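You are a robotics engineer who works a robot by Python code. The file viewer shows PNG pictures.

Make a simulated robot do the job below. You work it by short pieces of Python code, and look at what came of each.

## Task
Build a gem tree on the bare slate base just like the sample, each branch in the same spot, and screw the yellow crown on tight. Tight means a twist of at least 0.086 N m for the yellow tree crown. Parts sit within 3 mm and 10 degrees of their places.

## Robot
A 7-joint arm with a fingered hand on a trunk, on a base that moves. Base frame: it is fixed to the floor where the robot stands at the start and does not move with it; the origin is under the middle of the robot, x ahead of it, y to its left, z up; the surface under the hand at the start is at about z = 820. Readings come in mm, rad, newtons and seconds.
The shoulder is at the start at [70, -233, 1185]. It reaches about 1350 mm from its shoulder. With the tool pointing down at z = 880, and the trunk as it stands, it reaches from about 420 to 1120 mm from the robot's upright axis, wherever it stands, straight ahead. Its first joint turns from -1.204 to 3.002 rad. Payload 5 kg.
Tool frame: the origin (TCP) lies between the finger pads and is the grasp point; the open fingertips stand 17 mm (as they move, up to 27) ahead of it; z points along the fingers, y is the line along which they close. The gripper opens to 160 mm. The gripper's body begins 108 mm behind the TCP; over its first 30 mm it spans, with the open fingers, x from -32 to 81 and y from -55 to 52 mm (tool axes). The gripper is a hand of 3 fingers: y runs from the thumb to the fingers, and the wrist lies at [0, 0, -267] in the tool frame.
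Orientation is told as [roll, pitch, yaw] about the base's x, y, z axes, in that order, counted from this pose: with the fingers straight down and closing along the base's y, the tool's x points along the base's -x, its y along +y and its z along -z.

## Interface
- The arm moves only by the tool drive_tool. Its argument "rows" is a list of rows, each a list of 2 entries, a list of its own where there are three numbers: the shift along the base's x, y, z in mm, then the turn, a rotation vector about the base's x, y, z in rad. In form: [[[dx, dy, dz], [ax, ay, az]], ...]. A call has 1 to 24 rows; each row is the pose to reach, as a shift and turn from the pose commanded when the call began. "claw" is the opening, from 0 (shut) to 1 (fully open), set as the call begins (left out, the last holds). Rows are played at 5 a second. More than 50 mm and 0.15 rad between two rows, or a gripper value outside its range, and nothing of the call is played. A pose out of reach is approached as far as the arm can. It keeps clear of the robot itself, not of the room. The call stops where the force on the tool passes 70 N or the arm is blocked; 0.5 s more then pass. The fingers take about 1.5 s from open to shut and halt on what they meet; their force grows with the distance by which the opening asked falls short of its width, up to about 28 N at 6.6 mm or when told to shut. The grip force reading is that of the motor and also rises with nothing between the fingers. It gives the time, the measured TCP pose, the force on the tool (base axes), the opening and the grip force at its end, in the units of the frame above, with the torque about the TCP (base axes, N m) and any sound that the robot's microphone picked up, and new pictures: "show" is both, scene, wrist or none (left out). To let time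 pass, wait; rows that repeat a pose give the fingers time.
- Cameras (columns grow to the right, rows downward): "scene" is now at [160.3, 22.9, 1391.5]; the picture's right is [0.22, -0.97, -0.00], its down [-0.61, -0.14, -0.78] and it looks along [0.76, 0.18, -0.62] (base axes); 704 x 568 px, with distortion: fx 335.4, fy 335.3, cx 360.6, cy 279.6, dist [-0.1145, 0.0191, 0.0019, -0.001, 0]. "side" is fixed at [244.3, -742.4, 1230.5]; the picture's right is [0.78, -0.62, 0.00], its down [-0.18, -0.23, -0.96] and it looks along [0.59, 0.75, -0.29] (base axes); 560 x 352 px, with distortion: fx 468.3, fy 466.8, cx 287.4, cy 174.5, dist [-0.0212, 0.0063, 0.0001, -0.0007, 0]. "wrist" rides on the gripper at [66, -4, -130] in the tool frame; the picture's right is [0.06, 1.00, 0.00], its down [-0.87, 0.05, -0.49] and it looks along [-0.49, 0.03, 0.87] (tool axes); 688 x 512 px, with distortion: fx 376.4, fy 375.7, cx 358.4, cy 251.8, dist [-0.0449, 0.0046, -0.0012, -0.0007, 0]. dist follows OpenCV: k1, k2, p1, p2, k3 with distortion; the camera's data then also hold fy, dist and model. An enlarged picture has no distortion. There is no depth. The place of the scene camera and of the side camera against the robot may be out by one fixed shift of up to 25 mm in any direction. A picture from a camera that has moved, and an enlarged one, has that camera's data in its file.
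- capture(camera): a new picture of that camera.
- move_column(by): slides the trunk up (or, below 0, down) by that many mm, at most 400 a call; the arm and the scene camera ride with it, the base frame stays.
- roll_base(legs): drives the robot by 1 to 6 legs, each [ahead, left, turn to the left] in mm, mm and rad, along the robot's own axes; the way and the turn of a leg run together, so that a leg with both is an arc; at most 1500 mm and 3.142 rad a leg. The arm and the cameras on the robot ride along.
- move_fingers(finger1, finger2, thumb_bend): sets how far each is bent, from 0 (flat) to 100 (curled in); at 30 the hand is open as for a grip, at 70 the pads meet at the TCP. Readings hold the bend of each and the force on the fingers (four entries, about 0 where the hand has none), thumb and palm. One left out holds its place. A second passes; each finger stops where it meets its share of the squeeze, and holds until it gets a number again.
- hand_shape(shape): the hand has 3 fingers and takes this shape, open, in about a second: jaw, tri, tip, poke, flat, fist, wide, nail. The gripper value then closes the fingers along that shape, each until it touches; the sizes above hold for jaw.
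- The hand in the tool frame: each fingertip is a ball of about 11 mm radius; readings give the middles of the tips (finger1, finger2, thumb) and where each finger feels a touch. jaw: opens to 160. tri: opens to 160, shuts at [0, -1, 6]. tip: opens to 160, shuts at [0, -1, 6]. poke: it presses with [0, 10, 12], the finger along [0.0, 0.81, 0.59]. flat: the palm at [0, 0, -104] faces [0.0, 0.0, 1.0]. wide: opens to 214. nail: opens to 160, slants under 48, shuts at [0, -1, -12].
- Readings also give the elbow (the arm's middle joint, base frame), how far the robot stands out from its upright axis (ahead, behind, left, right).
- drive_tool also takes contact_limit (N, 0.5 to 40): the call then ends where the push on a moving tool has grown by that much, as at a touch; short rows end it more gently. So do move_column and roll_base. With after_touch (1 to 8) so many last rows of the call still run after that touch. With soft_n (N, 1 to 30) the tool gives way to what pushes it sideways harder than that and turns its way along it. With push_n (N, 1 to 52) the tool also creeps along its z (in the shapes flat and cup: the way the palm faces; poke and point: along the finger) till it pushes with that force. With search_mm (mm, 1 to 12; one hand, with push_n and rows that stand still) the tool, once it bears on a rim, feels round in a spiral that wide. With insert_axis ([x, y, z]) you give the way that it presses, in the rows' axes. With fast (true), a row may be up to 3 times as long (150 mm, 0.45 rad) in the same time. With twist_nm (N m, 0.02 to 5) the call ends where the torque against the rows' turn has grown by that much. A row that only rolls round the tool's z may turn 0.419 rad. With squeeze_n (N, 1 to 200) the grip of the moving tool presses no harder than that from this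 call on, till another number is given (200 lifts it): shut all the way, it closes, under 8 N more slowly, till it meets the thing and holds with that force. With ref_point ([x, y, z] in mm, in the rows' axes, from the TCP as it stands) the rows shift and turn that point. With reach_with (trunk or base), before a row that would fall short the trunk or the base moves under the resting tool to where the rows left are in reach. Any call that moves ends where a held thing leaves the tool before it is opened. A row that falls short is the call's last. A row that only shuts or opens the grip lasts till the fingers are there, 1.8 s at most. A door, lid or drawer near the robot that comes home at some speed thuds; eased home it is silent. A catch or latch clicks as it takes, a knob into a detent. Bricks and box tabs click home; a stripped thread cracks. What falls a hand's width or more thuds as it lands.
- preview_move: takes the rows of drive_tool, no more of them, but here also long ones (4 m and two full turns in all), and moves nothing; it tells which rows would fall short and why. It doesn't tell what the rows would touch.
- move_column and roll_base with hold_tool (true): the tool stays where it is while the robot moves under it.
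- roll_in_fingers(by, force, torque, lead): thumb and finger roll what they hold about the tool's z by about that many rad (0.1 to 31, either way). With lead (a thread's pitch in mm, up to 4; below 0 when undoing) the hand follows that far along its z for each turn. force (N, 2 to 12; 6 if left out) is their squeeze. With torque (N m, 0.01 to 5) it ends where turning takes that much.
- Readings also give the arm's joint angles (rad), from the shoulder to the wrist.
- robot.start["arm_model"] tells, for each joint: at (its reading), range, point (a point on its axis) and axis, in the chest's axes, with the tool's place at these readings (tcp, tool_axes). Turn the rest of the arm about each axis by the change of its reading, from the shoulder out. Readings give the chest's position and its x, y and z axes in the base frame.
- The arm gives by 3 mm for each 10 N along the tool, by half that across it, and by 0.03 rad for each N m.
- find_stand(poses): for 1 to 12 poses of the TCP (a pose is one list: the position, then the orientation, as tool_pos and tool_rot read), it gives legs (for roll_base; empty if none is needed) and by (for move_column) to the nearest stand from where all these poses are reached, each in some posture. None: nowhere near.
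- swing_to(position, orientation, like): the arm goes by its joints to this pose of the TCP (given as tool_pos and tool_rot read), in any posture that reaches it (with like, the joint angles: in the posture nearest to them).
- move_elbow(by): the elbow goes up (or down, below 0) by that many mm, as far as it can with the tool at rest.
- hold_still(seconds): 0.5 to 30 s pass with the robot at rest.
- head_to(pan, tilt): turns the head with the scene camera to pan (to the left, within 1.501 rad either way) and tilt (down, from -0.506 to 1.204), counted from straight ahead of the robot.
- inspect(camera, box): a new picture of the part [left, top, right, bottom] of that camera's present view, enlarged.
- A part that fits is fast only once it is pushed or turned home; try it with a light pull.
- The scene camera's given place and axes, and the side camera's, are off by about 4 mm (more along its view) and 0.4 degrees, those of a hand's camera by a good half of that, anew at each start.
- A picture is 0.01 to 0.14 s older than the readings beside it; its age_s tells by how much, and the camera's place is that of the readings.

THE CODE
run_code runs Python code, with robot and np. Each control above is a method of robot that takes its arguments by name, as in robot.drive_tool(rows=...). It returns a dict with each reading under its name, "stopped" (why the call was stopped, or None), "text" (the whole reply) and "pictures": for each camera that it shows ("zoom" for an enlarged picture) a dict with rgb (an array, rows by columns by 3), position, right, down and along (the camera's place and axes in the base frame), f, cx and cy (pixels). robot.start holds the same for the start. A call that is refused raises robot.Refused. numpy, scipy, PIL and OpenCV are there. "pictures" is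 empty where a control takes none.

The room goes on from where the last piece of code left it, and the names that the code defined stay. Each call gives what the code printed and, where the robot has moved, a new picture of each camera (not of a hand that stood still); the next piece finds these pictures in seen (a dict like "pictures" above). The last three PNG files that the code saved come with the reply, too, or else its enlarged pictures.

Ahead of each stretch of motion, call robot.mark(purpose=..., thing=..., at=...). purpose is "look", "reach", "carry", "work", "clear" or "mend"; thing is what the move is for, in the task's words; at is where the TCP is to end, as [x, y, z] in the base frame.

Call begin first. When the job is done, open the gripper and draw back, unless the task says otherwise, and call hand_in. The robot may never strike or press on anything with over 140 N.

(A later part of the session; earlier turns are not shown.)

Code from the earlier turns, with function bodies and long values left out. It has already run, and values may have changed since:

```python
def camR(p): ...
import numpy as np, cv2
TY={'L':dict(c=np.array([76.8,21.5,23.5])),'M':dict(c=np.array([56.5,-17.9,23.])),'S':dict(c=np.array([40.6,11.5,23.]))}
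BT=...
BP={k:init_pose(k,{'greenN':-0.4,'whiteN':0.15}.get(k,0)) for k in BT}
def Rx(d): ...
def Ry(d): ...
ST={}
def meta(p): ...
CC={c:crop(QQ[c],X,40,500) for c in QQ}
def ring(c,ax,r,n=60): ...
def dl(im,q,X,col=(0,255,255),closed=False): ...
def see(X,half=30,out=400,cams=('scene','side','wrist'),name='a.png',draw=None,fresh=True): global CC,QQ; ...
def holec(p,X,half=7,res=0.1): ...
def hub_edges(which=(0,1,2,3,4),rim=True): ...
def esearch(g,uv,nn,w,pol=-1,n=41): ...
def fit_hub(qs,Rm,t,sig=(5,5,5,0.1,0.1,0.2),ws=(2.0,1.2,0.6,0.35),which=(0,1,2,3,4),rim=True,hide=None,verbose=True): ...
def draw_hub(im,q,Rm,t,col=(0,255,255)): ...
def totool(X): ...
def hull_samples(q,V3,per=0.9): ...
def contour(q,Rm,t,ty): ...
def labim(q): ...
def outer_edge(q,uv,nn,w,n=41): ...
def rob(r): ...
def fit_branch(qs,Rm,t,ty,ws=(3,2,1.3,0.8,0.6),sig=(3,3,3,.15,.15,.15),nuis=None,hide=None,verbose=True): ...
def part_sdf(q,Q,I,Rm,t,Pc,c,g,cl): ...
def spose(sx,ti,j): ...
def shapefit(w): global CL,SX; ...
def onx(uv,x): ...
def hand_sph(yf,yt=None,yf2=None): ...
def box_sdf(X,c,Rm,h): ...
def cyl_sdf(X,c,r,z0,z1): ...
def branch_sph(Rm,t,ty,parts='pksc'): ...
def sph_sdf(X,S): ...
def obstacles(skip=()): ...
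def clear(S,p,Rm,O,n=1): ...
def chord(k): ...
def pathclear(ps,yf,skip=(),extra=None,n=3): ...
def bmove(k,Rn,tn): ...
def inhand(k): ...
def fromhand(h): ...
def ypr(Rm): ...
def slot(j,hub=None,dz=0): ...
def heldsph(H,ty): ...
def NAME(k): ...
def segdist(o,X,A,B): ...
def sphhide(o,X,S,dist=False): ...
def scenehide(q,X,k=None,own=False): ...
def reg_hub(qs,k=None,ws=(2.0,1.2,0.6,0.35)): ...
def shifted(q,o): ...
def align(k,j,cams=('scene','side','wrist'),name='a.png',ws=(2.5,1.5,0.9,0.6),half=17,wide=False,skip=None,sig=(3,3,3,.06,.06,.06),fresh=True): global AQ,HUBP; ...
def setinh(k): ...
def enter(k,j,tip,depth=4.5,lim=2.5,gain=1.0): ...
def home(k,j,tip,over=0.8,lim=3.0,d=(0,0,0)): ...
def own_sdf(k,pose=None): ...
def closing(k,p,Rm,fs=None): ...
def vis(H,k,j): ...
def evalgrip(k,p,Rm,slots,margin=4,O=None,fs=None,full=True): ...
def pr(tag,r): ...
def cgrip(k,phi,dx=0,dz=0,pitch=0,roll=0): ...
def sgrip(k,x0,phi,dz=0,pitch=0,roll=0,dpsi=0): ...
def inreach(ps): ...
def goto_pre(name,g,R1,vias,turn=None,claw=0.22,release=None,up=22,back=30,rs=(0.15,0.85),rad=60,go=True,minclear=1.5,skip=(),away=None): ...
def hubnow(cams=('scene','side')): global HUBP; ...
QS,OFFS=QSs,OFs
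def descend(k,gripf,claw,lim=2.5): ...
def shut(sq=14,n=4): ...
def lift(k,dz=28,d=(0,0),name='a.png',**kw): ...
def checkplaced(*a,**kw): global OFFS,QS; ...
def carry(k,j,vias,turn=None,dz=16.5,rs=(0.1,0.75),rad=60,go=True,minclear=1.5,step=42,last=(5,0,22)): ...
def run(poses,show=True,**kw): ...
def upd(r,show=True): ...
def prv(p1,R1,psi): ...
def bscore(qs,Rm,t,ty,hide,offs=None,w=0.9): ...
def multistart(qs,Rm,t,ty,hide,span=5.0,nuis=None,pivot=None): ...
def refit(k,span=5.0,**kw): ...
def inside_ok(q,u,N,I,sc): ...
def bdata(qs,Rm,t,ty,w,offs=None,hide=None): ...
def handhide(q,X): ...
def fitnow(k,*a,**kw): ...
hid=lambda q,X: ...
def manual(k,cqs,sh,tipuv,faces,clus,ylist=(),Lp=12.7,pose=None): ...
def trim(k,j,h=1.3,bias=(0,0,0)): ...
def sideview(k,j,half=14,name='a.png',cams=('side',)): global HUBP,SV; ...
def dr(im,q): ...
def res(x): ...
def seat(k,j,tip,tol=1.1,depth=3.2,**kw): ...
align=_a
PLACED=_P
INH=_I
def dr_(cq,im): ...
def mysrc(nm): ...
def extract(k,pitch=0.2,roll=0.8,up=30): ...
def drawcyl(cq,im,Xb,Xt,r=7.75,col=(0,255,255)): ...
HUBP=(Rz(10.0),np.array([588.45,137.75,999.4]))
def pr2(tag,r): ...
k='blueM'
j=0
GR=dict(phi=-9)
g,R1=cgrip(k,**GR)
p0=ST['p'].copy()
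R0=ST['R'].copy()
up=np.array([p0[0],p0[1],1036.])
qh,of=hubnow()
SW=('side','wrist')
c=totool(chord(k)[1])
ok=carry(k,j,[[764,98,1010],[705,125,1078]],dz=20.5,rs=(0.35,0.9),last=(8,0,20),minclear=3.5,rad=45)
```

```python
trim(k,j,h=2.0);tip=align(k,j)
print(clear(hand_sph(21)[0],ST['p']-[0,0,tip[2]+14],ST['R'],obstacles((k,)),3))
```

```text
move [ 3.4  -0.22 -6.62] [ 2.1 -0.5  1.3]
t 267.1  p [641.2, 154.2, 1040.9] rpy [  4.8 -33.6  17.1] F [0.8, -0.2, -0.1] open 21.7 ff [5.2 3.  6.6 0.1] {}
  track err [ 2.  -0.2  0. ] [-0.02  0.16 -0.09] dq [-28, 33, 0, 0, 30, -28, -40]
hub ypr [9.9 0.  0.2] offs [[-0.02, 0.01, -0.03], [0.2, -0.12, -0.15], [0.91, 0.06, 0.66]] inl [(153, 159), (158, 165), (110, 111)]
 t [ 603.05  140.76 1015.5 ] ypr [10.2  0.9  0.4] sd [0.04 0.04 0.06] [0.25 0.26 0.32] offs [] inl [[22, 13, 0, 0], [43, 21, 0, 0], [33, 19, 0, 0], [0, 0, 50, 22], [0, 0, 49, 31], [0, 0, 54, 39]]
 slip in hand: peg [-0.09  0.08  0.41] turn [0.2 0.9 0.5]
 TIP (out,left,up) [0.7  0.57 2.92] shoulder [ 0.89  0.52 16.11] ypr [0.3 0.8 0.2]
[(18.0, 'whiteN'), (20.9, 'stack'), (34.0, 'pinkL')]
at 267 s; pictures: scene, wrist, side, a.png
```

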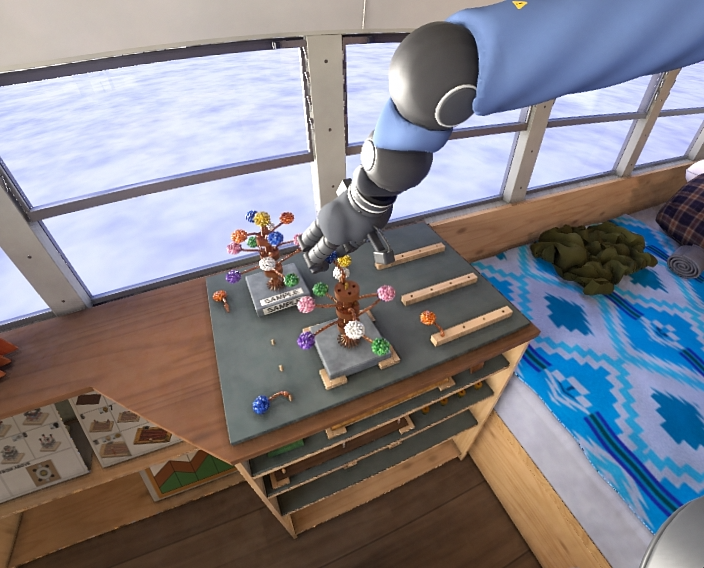

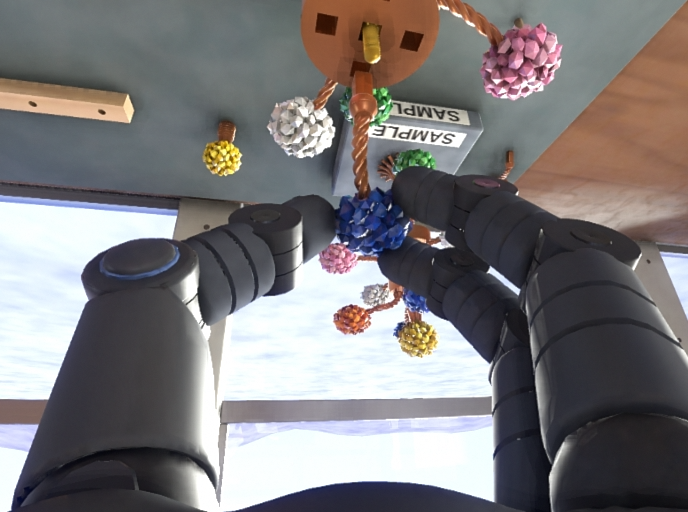

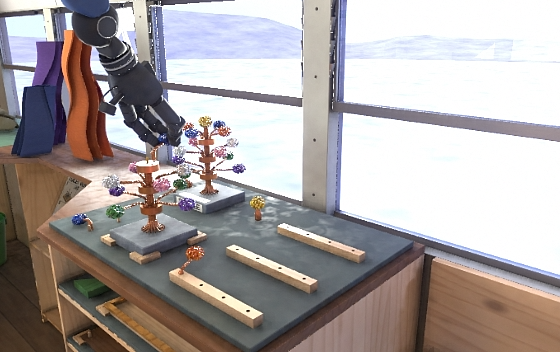

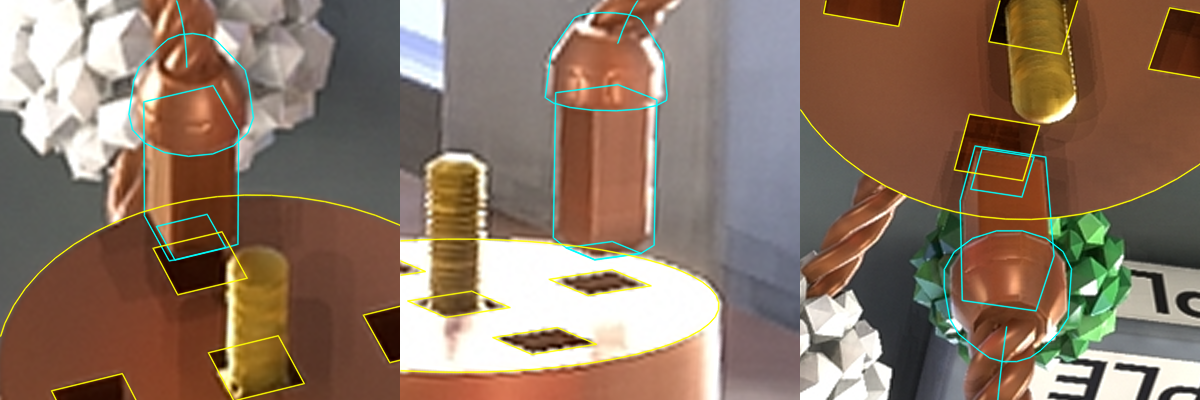

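```python
tip=seat(k,j,tip,tol=1.3)
```

```text
t 268.4  p [640.0, 153.4, 1035.6] rpy [  4.7 -33.6  17.1] F [0.7, 0.0, -0.4] open 21.3 ff [5.3 2.9 6.7 0.1] {}
  track err [-0.6 -0.1  0.8] [-0.09 -0.03 -0.06] dq [-9, 0, -2, 4, 0, -12, 0]
hub ypr [10.5  0.1  0.2] offs [[-0.23, 0.12, -0.27], [-0.1, -0.01, -0.17], [0.47, -0.1, -1.21]] inl [(139, 150), (131, 139), (115, 117)]
 t [ 602.39  140.53 1010.12] ypr [10.4  1.   0.2] sd [0.05 0.04 0.11] [0.33 0.34 0.36] offs [] inl [[11, 15, 0, 0], [23, 19, 0, 0], [11, 17, 0, 0], [0, 0, 53, 19], [0, 0, 47, 28], [0, 0, 52, 36]]
 slip in hand: peg [-0.22 -0.13  0.16] turn [-0.1 -0.   0.2]
 TIP (out,left,up) [-0.02  0.25 -2.46] shoulder [ 0.2   0.24 10.73] ypr [-0.   0.9  0.1]
t 270.1  p [640.0, 154.4, 1024.7] rpy [  4.8 -33.6  17.1] F [0.6, -0.2, 0.5] open 21.3 ff [5.2 2.8 6.7 0. ] {}
  track err [0.  1.  0.7] [0.09 0.03 0.06] dq [-21, -2, -7, 3, 3, -26, -4]
hub ypr [10.1  0.5  0.2] offs [[-0.26, 0.04, -0.28], [-0.21, 0.03, -0.18], [0.32, 0.22, -1.03]] inl [(142, 150), (128, 137), (137, 140)]
 t [602.24 140.38 999.21] ypr [ 9.4  1.5 -0.7] sd [0.11 0.1  0.13] [0.91 0.58 0.57] offs [] inl [[0, 11, 0, 0], [0, 14, 0, 0], [0, 13, 0, 0], [0, 0, 50, 12], [0, 0, 48, 25], [0, 0, 53, 37]]
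 slip in hand: peg [-0.54  0.02  0.64] turn [-0.8  0.5 -0.9]
 TIP (out,left,up) [ -0.18  -0.05 -13.27] shoulder [ 0.04  0.16 -0.07] ypr [-0.7  1.  -0.9]
at 270 s; pictures: scene, wrist, side, b.png
```

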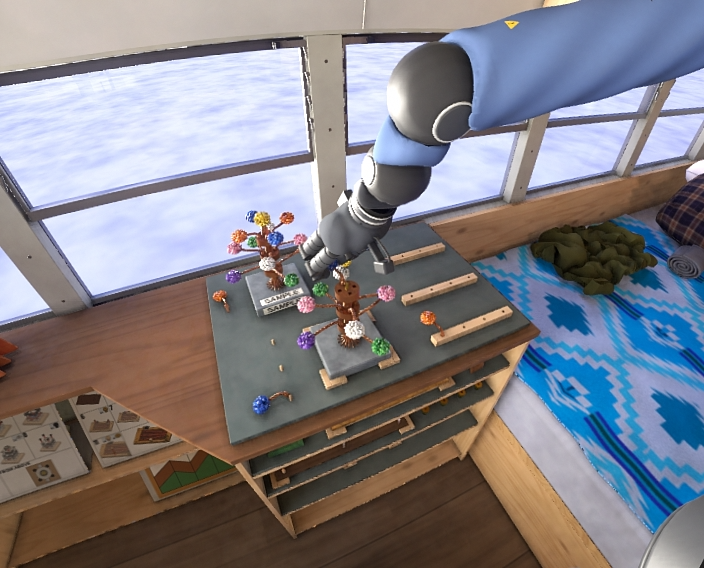

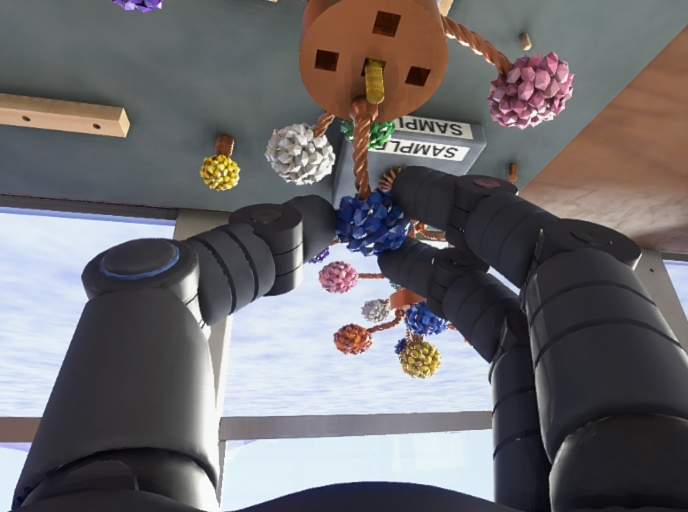

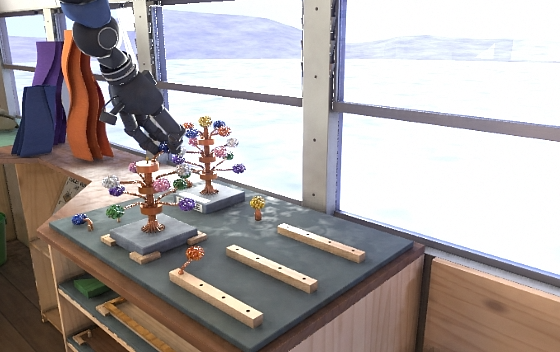

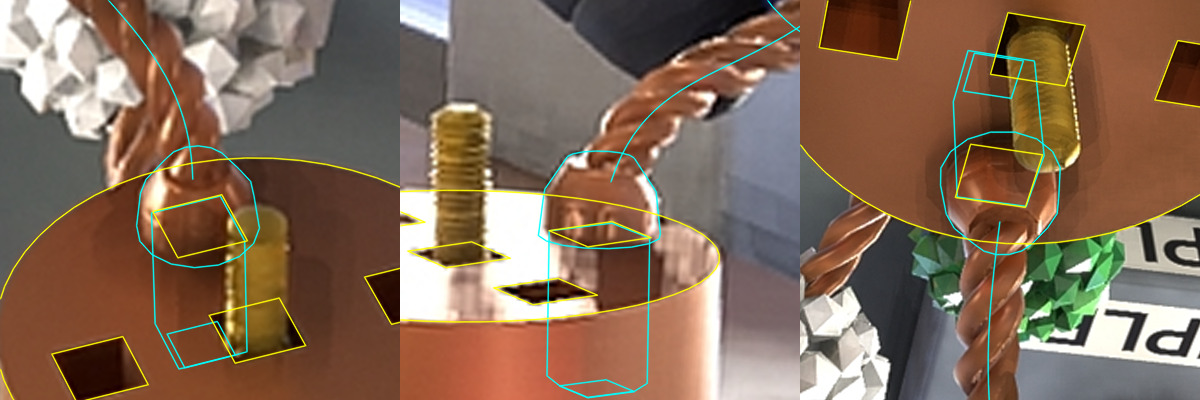

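```python
kp,jp=k,j
BP[kp]=(slot(jp)[0]@Ry(3),slot(jp)[1]);PLACED.append(kp)
k='blueL';j=2
for ph in (195,200,205): pr2(str(ph),evalgrip(k,*cgrip(k,ph),(j,)))
GR=dict(phi=200);g,R1=cgrip(k,**GR)
away=ST['p']-ST['R'][:,2]*30+[4,0,16]
ok=goto_pre(NAME(k),g,R1,[[570,240,1085],[492,322,1010]],claw=0.23,release=NAME(kp),away=away,up=26,skip=(k,),rs=(0.12,0.8),rad=35,minclear=3)
if ok:
    BP[k]=fitnow(k);checkplaced(kp,jp)
```

```text
195 y0 20.5 (36.3, 'pin') low 0.3 own 7.9 ['c42', 'c40', 'c1'] {2: ([11.0, 27.0, 44.0], (22.9, 'whiteF'), [0.0, 0.8, 1.0])}
200 y0 20.2 (33.5, 'pin') low 0.3 own 8.9 ['c42', 'c40', 'c1'] {2: ([14.0, 26.0, 49.0], (23.6, 'whiteF'), [0.0, 0.8, 1.0])}
205 y0 20.2 (30.9, 'pin') low 0.3 own 9.1 ['c42', 'c40', 'c2'] {2: ([16.0, 24.0, 55.0], (21.0, 'stack'), [0.0, 0.6, 1.0])}
16 [  0.    0.  -56.5] [487.8 321.8 850.1]
clear [((2.7, 0), 'blueM'), ((25.7, 0), 'stack'), ((26.0, 0), 'whiteN'), ((35.1, 0), 'pinkL'), ((37.6, 0), 'rod')]
NOT MOVED
at 270 s; pictures: scene, wrist, side
```

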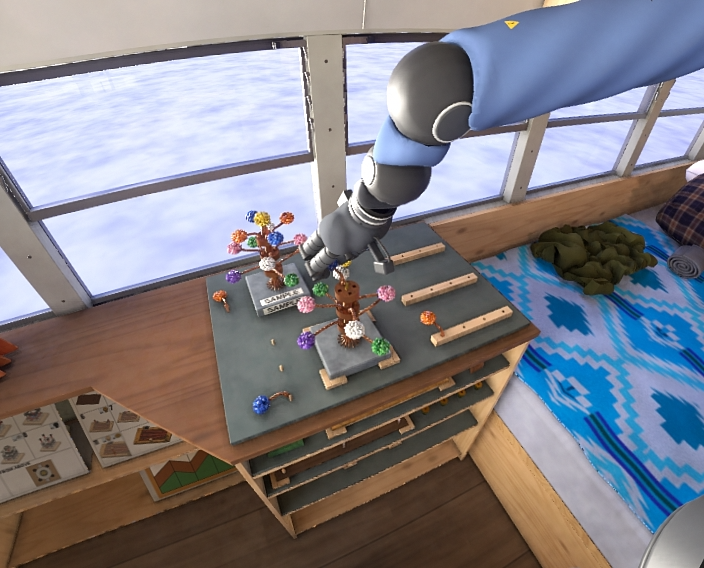

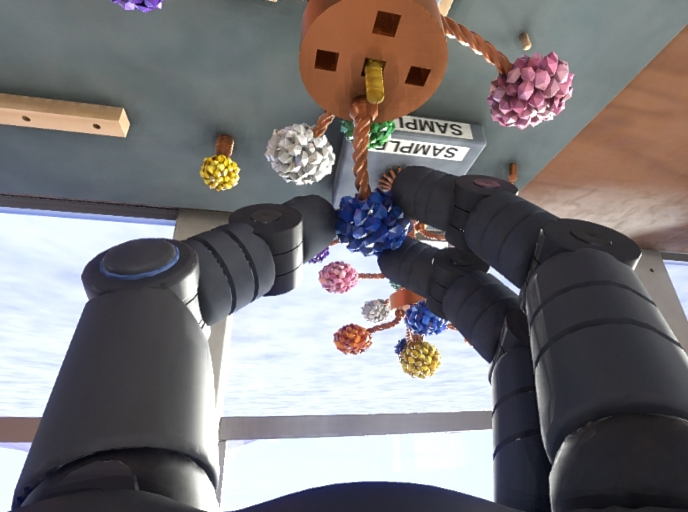

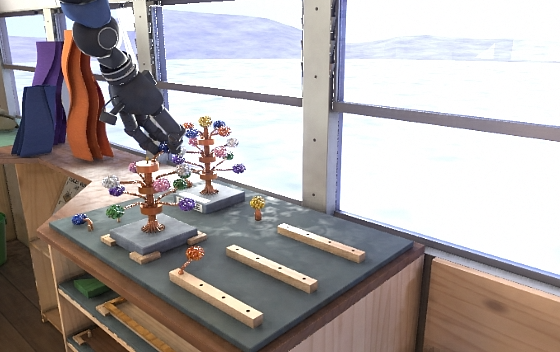

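```python
away=ST['p']-ST['R'][:,2]*36+[2,0,12]
ok=goto_pre(NAME(k),g,R1,[[570,240,1085],[492,322,1010]],claw=0.25,release=NAME(kp),away=away,up=26,skip=(k,),rs=(0.14,0.8),rad=30,minclear=3)
if ok:
    BP[k]=fitnow(k);checkplaced(kp,jp)
```

```text
16 [  0.    0.  -56.5] [487.8 321.8 850.1]
clear [((4.3, 0), 'blueM'), ((25.9, 0), 'stack'), ((26.1, 0), 'whiteN'), ((34.1, 0), 'pinkL'), ((37.2, 0), 'rod')]
t 275.4  p [489.2, 322.1, 874.3] rpy [ -0.1  -0.3 -56.4] F [-0.3, -0.6, -1.0] open 40.8 ff [0.1 0.  0.  0. ] {}
  track err [ 1.4  0.3 -1.8] [-0.27 -0.11  0.11] dq [-387, -506, 250, -179, -277, 351, 1658]
 t [500.16 276.09 845.12] ypr [86.2 28.8 -4.2] sd [0.07 0.18 0.12] [0.33 0.42 0.24] offs [[0.09, -0.01, 0.06], [0.4, 0.27, 0.17]] inl [[25, 24, 21, 28], [23, 13, 25, 52], [3, 19, 47, 65]]
hub ypr [10.3  0.2  0.2] offs [[-0.3, -0.15, -0.29], [-0.22, 0.02, -0.23]] inl [(148, 151), (124, 136)]
hub ypr [10.3  0.2  0.2] offs [[-0.3, -0.16, -0.29], [-0.21, 0.01, -0.24]] inl [(149, 151), (121, 136)]
 t [602.14 140.25 999.51] ypr [10.   2.9 -0.6] sd [0.12 0.18 0.14] [0.98 0.58 0.54] offs [[-0.03, 0.0, -0.04]] inl [[0, 15, 49, 57], [0, 20, 50, 51]]
 seated blueM shoulder [-0.08  0.02  0.15] ypr [-0.2  2.7 -0.8] cluster off [ 0.9  0.2 -1.9]
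at 275 s; pictures: scene, wrist, side, a.png, b.png
```

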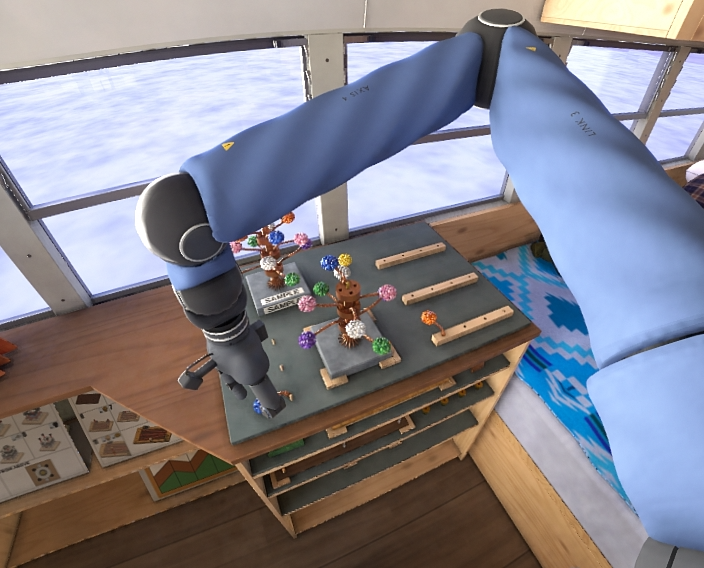

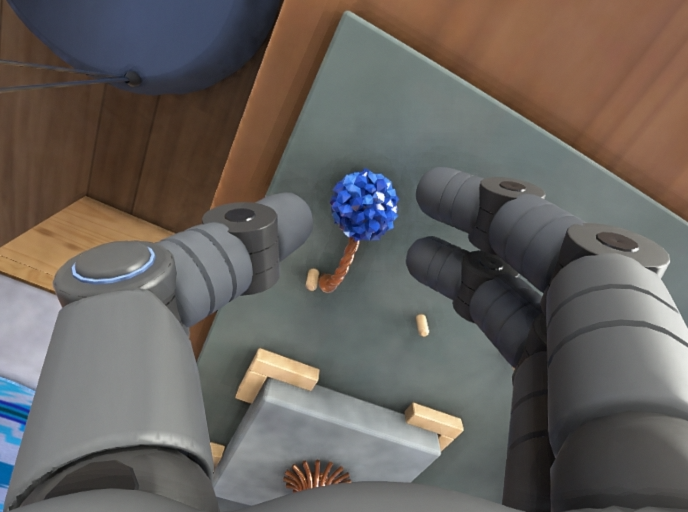

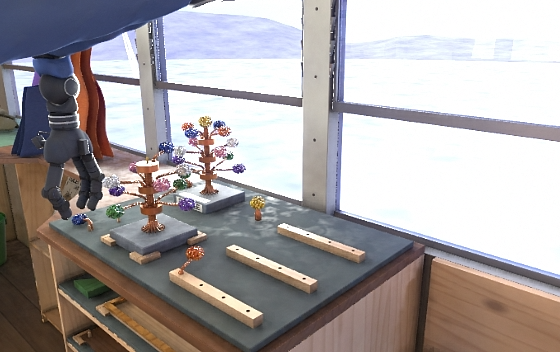

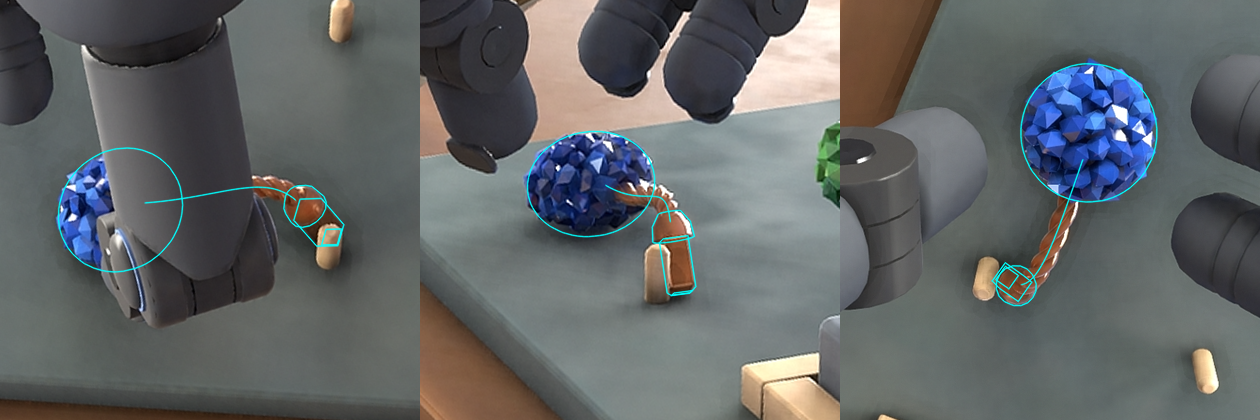

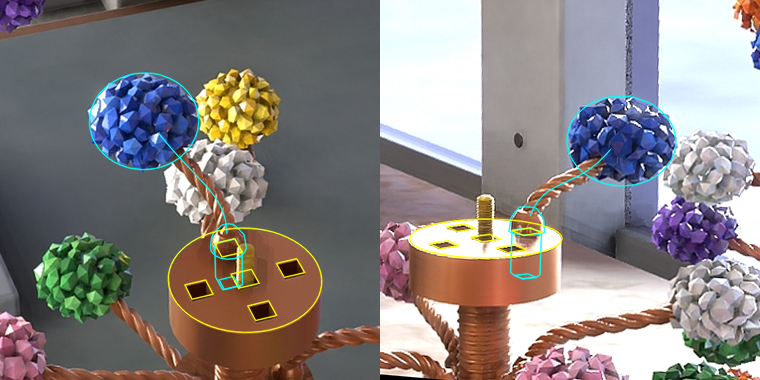

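```python
r=descend(k,lambda:cgrip(k,**GR),0.2)
BP[k]=fitnow(k,name='b.png');c=totool(chord(k)[1]);print('cluster in tool',c.round(1),OFFS)
if ST['p'][2]<853 and abs(c[0])<3.5 and abs(c[1]-2)<3.5 and c[2]<9.5:
    shut(14);print(ST['fingertips'])
    lift(k,dz=32,d=(4,1))
    H=inhand(k);print('cluster in tool',(H[0]@TY[BT[k]]['c']+H[1]).round(1))
```

```text
grip y0 20.2 (32.9, 'pin') low 0.3 own 8.8 ['c43', 'c40', 'c1'] {}
shift [ -0.71  -0.94 -23.99]
t 277.1  p [487.1, 321.9, 852.0] rpy [ -0.1   0.6 -56.9] F [-0.1, 0.1, 1.5] open 30.9 ff [0.  0.  0.  0.1] {}
  track err [-1.4  0.7  1.7] [0.45 0.36 0.06] dq [-63, 10, -4, -2, -14, -56, -5]
 t [500.16 275.96 845.2 ] ypr [86.1 29.2 -3.9] sd [0.07 0.17 0.11] [0.31 0.41 0.25] offs [[0.03, -0.0, 0.03], [-0.08, 0.29, 0.05]] inl [[29, 25, 29, 30], [28, 13, 23, 46], [8, 15, 45, 65]]
cluster in tool [-1.6  2.1  8.1] [[ 0.032 -0.003  0.026]
 [ 0.     0.     0.   ]
 [-0.084  0.292  0.047]]
t 278.6  p [487.0, 322.0, 852.0] rpy [ -0.1   0.6 -56.9] F [0.2, 0.5, -0.5] open 21.1 ff [3.5 4.4 8.6 0. ] {}
  track err [-0.1  0.1  0. ] [0. 0. 0.] dq [0, 0, 0, 0, 0, 0, 0]
[[15.5, 17.8, 5.9], [-15.0, 22.2, 6.3], [0.1, -21.9, 3.6]]
t 279.9  p [490.9, 321.9, 883.2] rpy [ -0.1   0.5 -56.9] F [0.4, -0.6, -0.5] open 20.1 ff [ 5.7  6.2 12.6  0. ] {}
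  track err [-0.1 -1.1 -0.8] [-0.1  -0.06 -0.  ] dq [75, 4, 4, 0, 28, 70, 2]
 t [503.49 277.64 878.06] ypr [86.3 28.5 -5.6] sd [0.06 0.17 0.09] [0.28 0.38 0.26] offs [[0.42, -0.04, 0.24], [0.45, 0.4, -1.12]] inl [[43, 24, 26, 19], [42, 14, 27, 39], [20, 24, 45, 49]]
in hand [142.8  29.6  -4.4] [-45.8 -14.1   6.4] -> [143.1  28.8  -6. ] [-44.  -13.6   4.8]
cluster in tool [0.3 1.9 6.3]
at 280 s; pictures: scene, wrist, side, b.png, a.png
```

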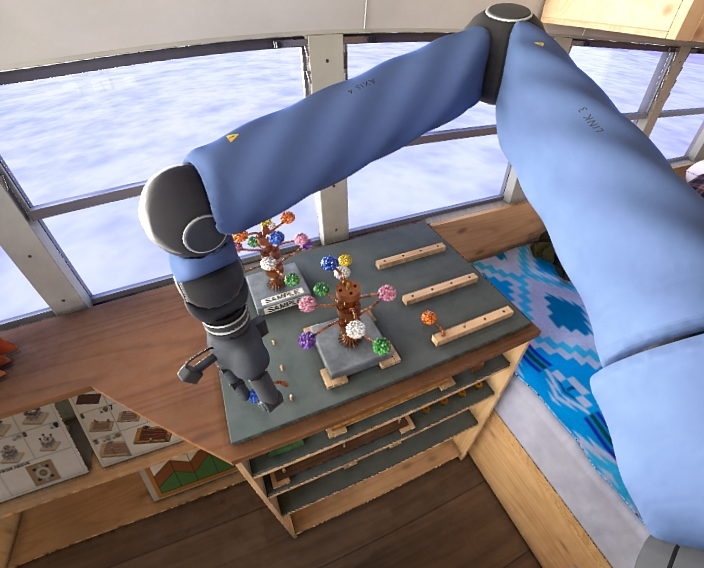

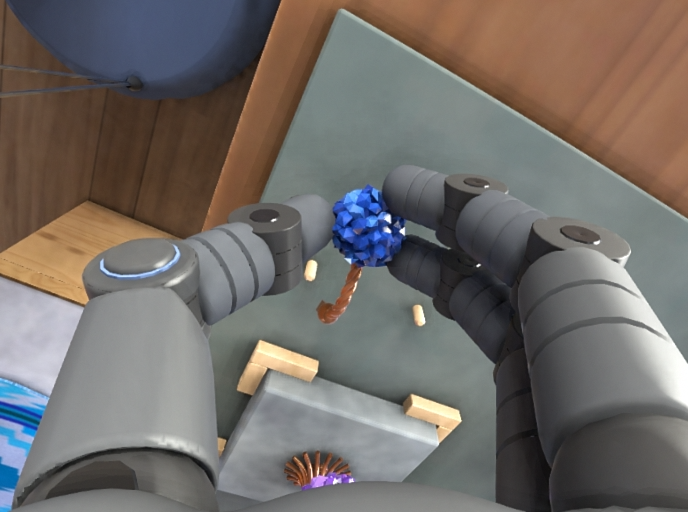

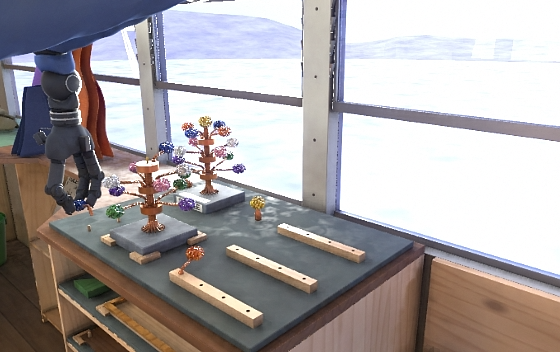

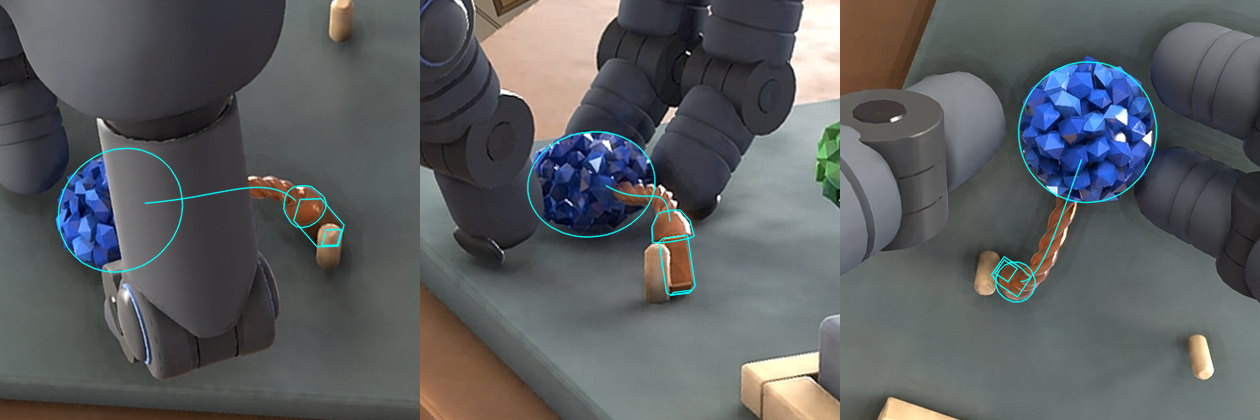

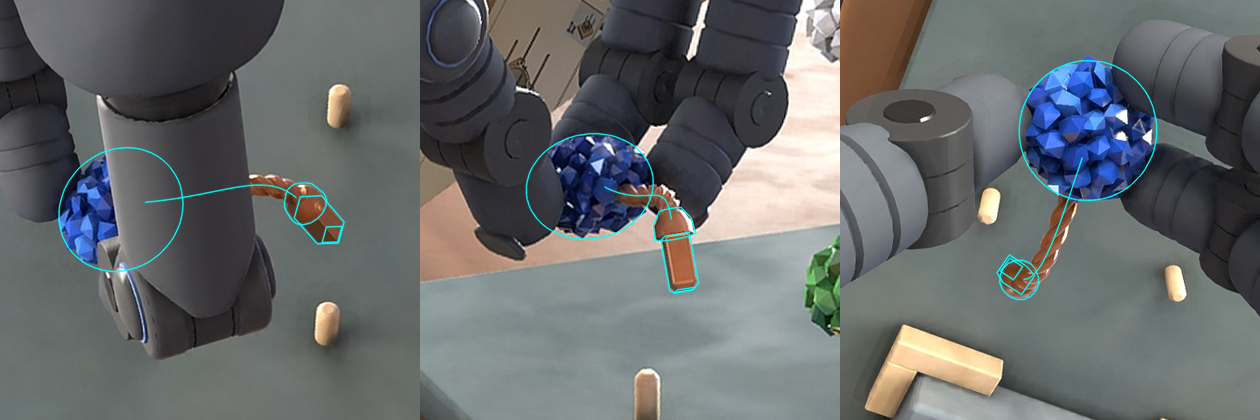

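```python
ok=carry(k,j,[[490,315,1000],[505,190,1080]],dz=20.5,rs=(0.05,0.85),last=(8,0,20),minclear=3.5,rad=55)
if ok: tip=align(k,j,wide=True,ws=(3.5,2.5,1.5,0.9,0.6))
```

```text
18 [13.5 26.5 48.9] [ 542.   116.1 1046.6]
clear [((6.2, 17), 'rod'), ((6.9, 17), 'stack'), ((20.5, 17), 'blueM'), ((26.3, 0), 'pin'), ((39.5, 17), 'whiteF')]
t 284.1  p [542.8, 116.0, 1046.9] rpy [13.7 26.1 49.2] F [-0.3, 0.9, -0.7] open 20.2 ff [ 6.6  7.2 12.5  0. ] {}
  track err [ 0.8 -0.1  0.3] [ 0.34 -0.1   0.21] dq [499, 117, -512, -230, 66, 827, -2449]
hub ypr [10.3  0.1  0.2] offs [[-0.0, -0.0, -0.0], [-0.21, 0.02, -0.21], [-1.13, -0.7, -0.74]] inl [(0, 0), (122, 134), (99, 114)]
 t [ 574.66  136.96 1019.57] ypr [-169.3   -0.     1.3] sd [0.06 0.09 0.09] [0.39 0.32 0.49] offs [] inl [[0, 0, 0, 0], [21, 3, 0, 0], [15, 20, 0, 0], [0, 0, 0, 22], [0, 0, 0, 35], [0, 0, 44, 41]]
 slip in hand: peg [-0.09 -0.06 -1.24] turn [1.7 0.1 0.3]
 TIP (out,left,up) [-0.27 -1.41  6.94] shoulder [-0.24 -1.76 20.13] ypr [0.4 0.1 1.5]
at 284 s; pictures: scene, wrist, side, a.png
```

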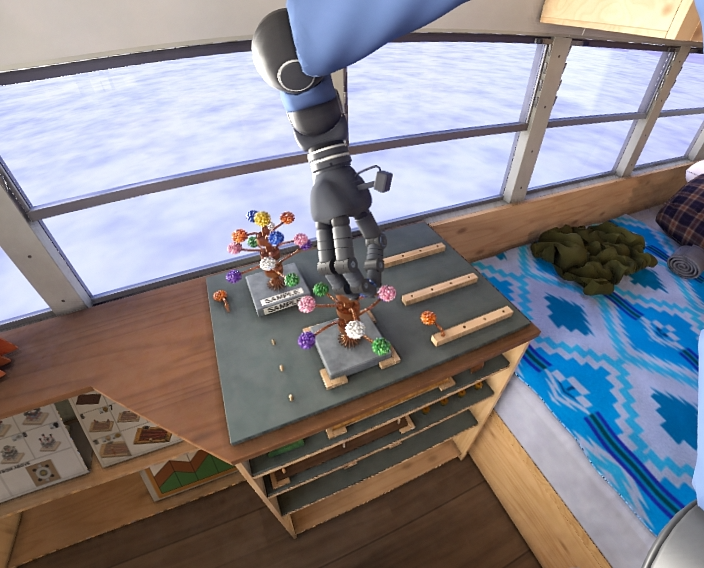

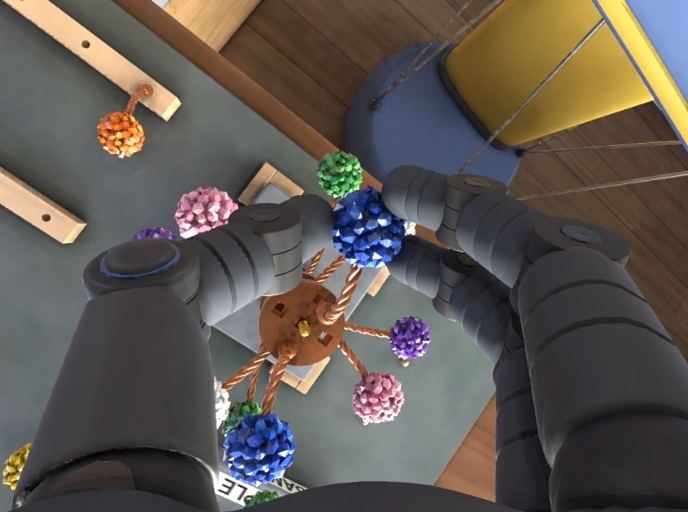

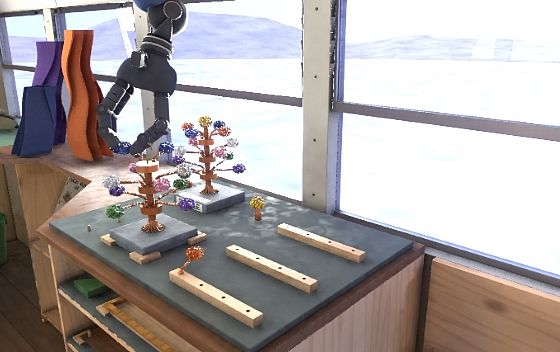

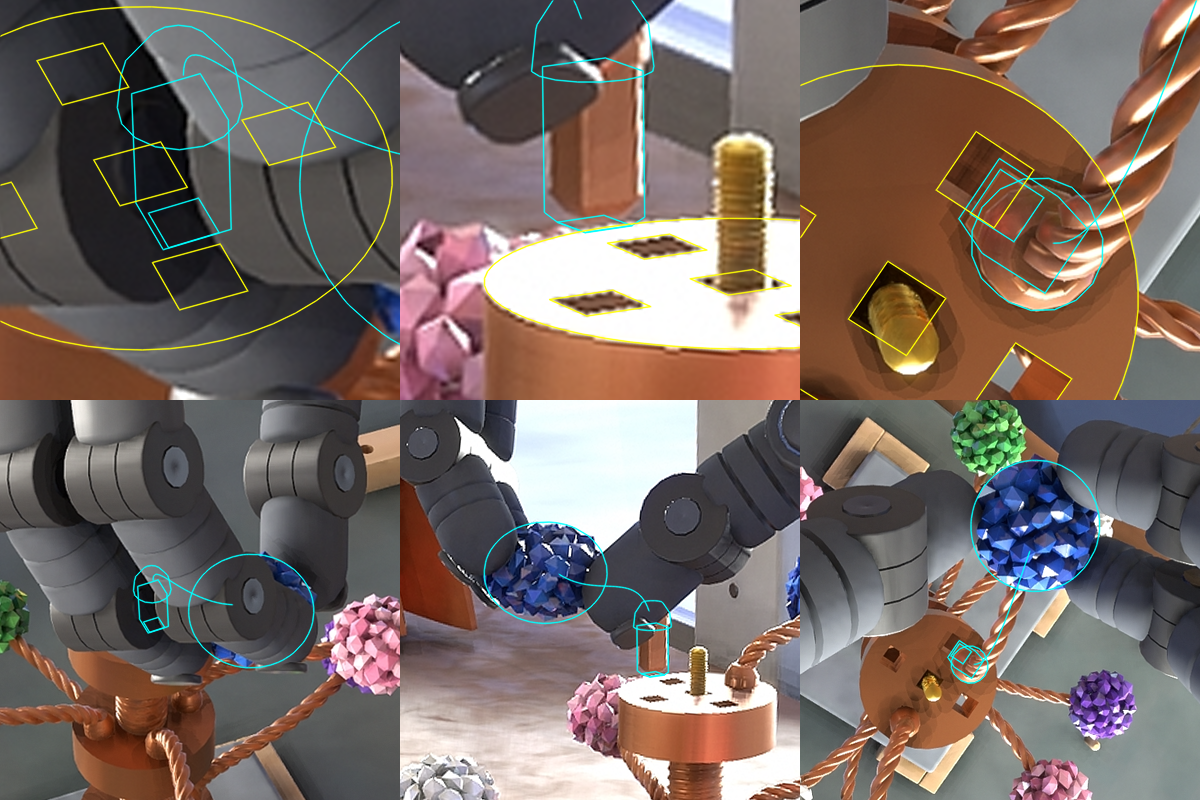

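```python
print(mysrc('align')[-2][1] if len(mysrc('align'))>1 else mysrc('align')[-1][1]);print(mysrc('setinh')[-1][1])
BP[k]=(BP[k][0],BP[k][1]+[0,0,1.3])
tip=align(k,j,cams=SW,wide=False,ws=(0.9,0.6),fresh=False)
```

```text
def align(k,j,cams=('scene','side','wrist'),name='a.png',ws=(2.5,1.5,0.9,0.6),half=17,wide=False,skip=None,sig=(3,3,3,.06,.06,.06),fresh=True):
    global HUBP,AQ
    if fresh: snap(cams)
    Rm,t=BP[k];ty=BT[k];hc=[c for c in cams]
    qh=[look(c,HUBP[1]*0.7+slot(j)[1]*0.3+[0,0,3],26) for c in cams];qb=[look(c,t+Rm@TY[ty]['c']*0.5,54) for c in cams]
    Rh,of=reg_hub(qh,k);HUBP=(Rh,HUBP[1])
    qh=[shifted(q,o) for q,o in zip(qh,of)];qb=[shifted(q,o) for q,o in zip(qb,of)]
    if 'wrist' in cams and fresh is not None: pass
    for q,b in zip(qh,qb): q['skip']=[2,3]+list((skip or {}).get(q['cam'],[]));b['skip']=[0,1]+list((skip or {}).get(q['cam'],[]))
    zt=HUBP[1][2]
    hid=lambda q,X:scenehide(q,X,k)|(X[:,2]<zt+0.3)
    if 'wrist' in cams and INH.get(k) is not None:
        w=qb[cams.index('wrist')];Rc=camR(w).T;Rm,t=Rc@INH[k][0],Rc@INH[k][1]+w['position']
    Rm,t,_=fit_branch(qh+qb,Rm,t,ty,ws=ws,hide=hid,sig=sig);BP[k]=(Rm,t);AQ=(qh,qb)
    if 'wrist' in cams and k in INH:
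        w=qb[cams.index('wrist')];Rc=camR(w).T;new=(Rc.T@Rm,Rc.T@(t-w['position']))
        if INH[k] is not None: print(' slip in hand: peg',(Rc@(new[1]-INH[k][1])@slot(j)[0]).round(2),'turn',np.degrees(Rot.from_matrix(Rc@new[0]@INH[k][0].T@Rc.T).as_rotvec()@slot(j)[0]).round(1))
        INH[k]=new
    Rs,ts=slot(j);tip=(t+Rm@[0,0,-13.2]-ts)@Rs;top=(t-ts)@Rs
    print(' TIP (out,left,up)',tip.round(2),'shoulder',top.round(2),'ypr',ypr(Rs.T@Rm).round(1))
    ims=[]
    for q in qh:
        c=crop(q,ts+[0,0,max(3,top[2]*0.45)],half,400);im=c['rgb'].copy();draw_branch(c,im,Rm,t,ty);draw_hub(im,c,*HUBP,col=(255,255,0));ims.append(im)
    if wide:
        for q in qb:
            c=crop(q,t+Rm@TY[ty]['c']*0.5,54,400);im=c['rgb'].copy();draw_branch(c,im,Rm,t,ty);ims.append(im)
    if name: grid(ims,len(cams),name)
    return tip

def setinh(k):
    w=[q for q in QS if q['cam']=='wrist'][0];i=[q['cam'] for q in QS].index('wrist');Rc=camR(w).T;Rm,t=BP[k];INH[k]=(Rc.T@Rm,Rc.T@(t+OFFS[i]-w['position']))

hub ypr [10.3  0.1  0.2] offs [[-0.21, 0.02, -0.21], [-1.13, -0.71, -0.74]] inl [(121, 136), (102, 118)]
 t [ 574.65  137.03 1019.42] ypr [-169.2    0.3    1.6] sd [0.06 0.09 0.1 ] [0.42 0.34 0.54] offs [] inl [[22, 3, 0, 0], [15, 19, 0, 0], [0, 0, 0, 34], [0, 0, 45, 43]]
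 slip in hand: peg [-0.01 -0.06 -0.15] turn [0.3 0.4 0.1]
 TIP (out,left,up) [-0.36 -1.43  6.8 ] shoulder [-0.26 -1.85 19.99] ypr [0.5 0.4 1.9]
at 284 s; pictures: a.png
```

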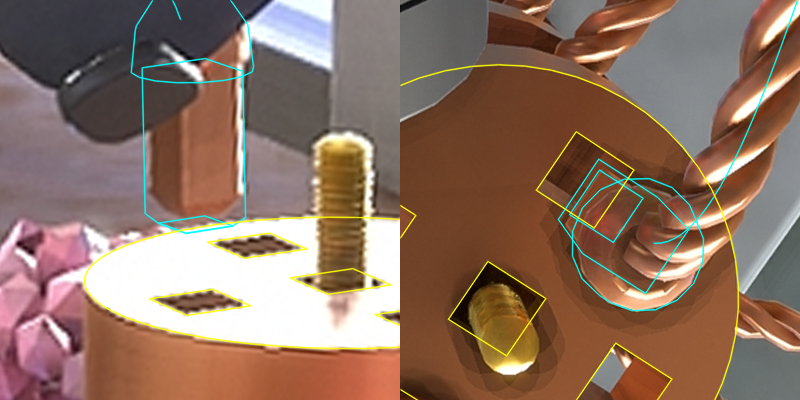

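```python
INH[k]=(INH[k][0],INH[k][1]*(1-1.6/np.linalg.norm(INH[k][1])))
tip=align(k,j,cams=SW,wide=True,ws=(0.7,0.5),fresh=False)
```

```text
hub ypr [10.3  0.1  0.2] offs [[-0.2, 0.02, -0.21], [-1.13, -0.71, -0.73]] inl [(122, 132), (99, 116)]
 t [ 574.58  136.89 1019.78] ypr [-169.6    0.3    1.4] sd [0.06 0.09 0.08] [0.42 0.32 0.54] offs [] inl [[24, 3, 0, 0], [14, 22, 0, 0], [0, 0, 0, 36], [0, 0, 46, 43]]
 slip in hand: peg [-0.05 -0.28 -1.17] turn [-0.2 -0.1 -0.4]
 TIP (out,left,up) [-0.25 -1.34  7.15] shoulder [-0.16 -1.7  20.35] ypr [0.1 0.4 1.5]
at 284 s; pictures: a.png
```

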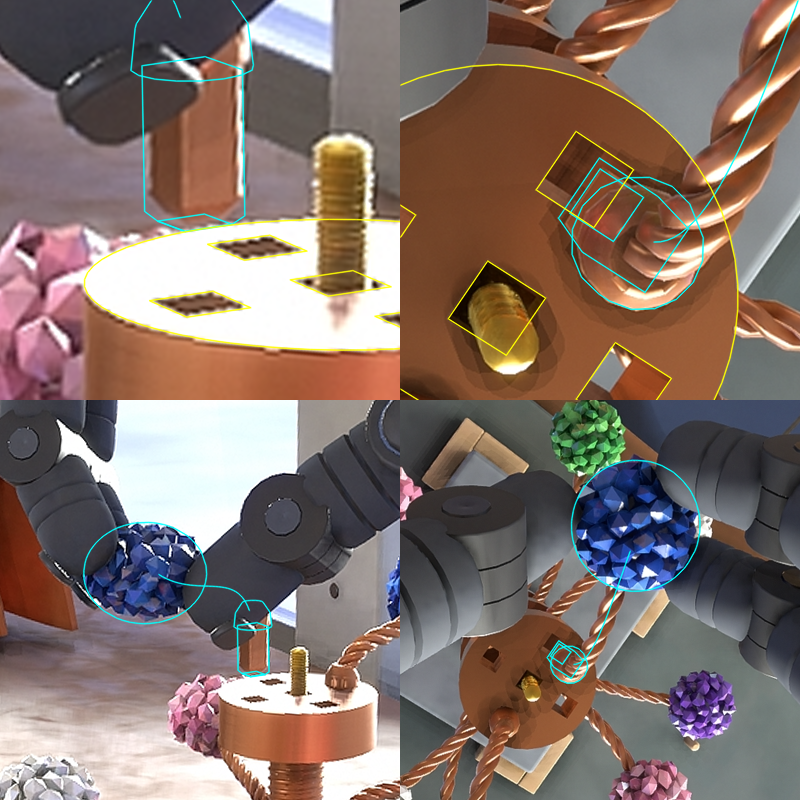

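```python
trim(k,j,h=1.6);tip=align(k,j,cams=SW,wide=True)
print(clear(hand_sph(21)[0],ST['p']-[0,0,tip[2]+14],ST['R'],obstacles((k,)),3))
```

```text
move [ 0.39 -2.31 -5.74] [ 1.4  0.6 -0.1]
t 285.4  p [543.6, 114.3, 1040.6] rpy [15.  25.5 49. ] F [0.3, 0.9, -0.5] open 20.2 ff [ 6.6  7.2 12.4  0.1] {}
  track err [ 0.4  0.6 -0.6] [-0.23 -0.18 -0.62] dq [-14, 19, 2, 3, 10, -9, 9]
hub ypr [10.3  0.1  0.2] offs [[-0.23, 0.03, -0.2], [-0.95, 0.89, 0.16]] inl [(99, 107), (101, 111)]
 t [ 574.63  135.2  1014.16] ypr [-168.4    0.6    3.5] sd [0.07 0.1  0.12] [0.51 0.33 0.58] offs [] inl [[14, 4, 0, 0], [17, 14, 0, 0], [0, 0, 0, 41], [0, 0, 43, 43]]
 slip in hand: peg [0.39 0.44 0.15] turn [3.4 0.5 1.6]
 TIP (out,left,up) [-0.09  0.84  1.56] shoulder [ 0.09 -0.01 14.73] ypr [1.3 0.7 3.7]
[(23.0, 'stack'), (23.3, 'whiteF'), (30.1, 'pinkR')]
at 285 s; pictures: scene, wrist, side, a.png
```

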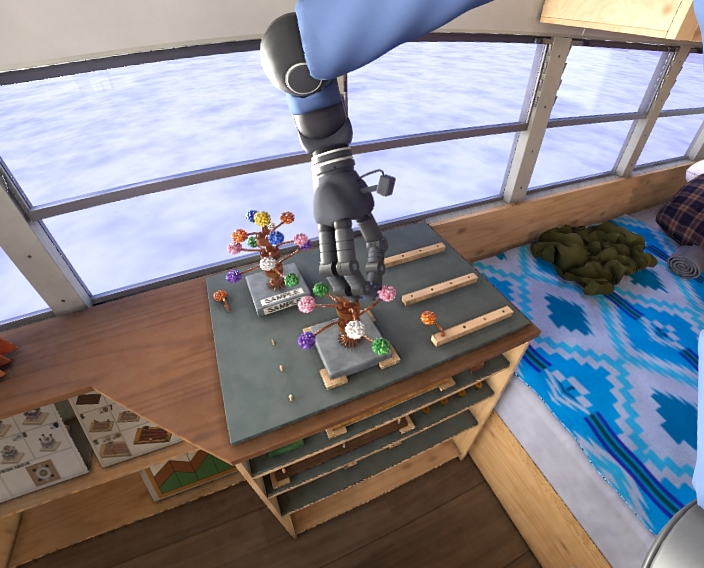

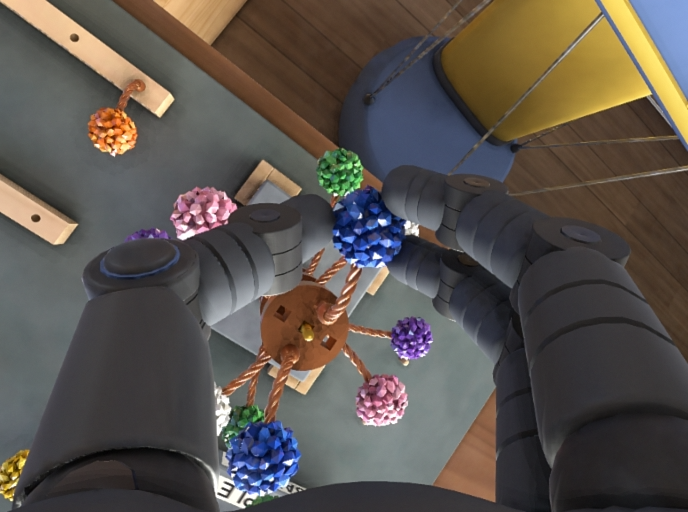

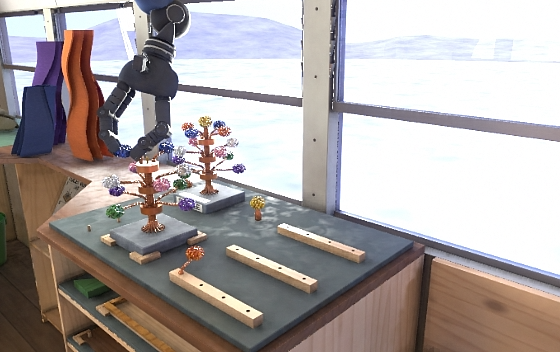

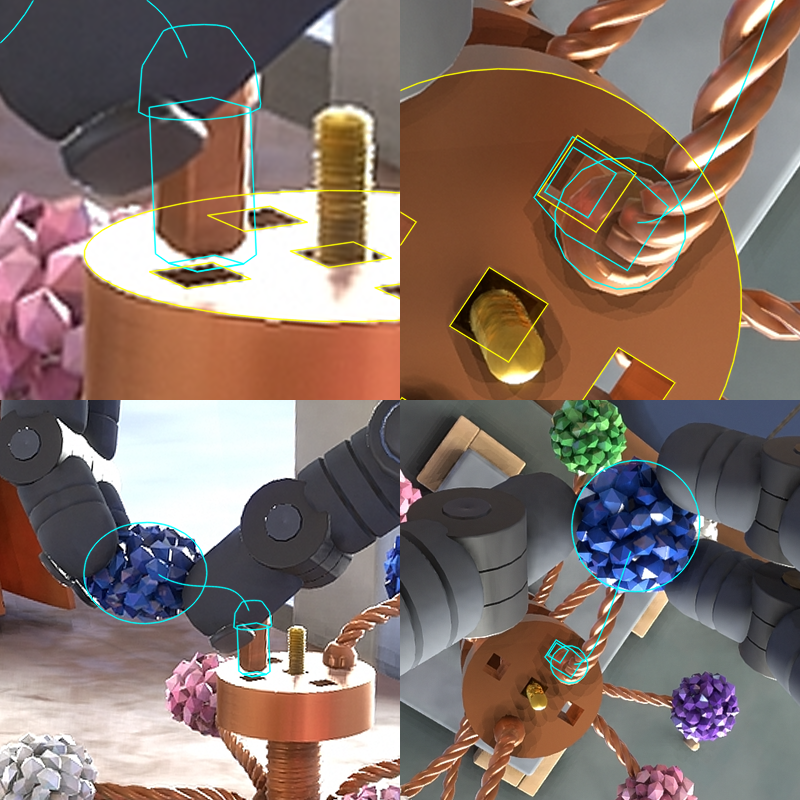

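```python
Rs,ts=slot(j);BP[k]=(Rs@Rx(0.0),ts+Rs@[0.05,0.0,15.2])
w=AQ[1][1];Rc=camR(w).T;INH[k]=(Rc.T@BP[k][0],Rc.T@(BP[k][1]-w['position']))
robot.mark(purpose='work',thing=NAME(k),at=bmove(k,*slot(j))[0].round(1).tolist())
r=enter(k,j,np.array([0.0,0.1,2.0]),depth=3.8)
tip=align(k,j,cams=SW,wide=True,sig=(3,3,3,.012,.012,.012))
```

```text
t 287.1 stopped in row 5: the force on the tool changed by as much a p [541.9, 113.2, 1036.0] rpy [14.9 25.3 49. ] F [-1.1, -0.1, 1.1] open 20.0 ff [ 5.7  7.6 11.7  0. ] {}
  track err [-1.7 -1.2  1.2] [ 0.1  -0.15 -0.03] dq [-7, 4, 2, 0, 4, -8, 3]
hub ypr [10.2  0.3  0.1] offs [[0.4, -0.23, -0.25], [-0.29, -1.12, -0.28]] inl [(78, 92), (99, 110)]
 t [ 576.05  135.72 1011.79] ypr [-169.9    2.2   -0.5] sd [0.08 0.15 0.44] [0.55 0.4  0.42] offs [] inl [[7, 0, 0, 0], [7, 17, 0, 0], [0, 0, 0, 35], [0, 0, 45, 45]]
 slip in hand: peg [-1.73 -0.5   1.66] turn [-0.2  2.2 -0.2]
 TIP (out,left,up) [-1.94 -0.31 -0.87] shoulder [-1.36 -0.21 12.32] ypr [-0.1  2.5 -0.4]
at 287 s; pictures: scene, wrist, side, a.png
```

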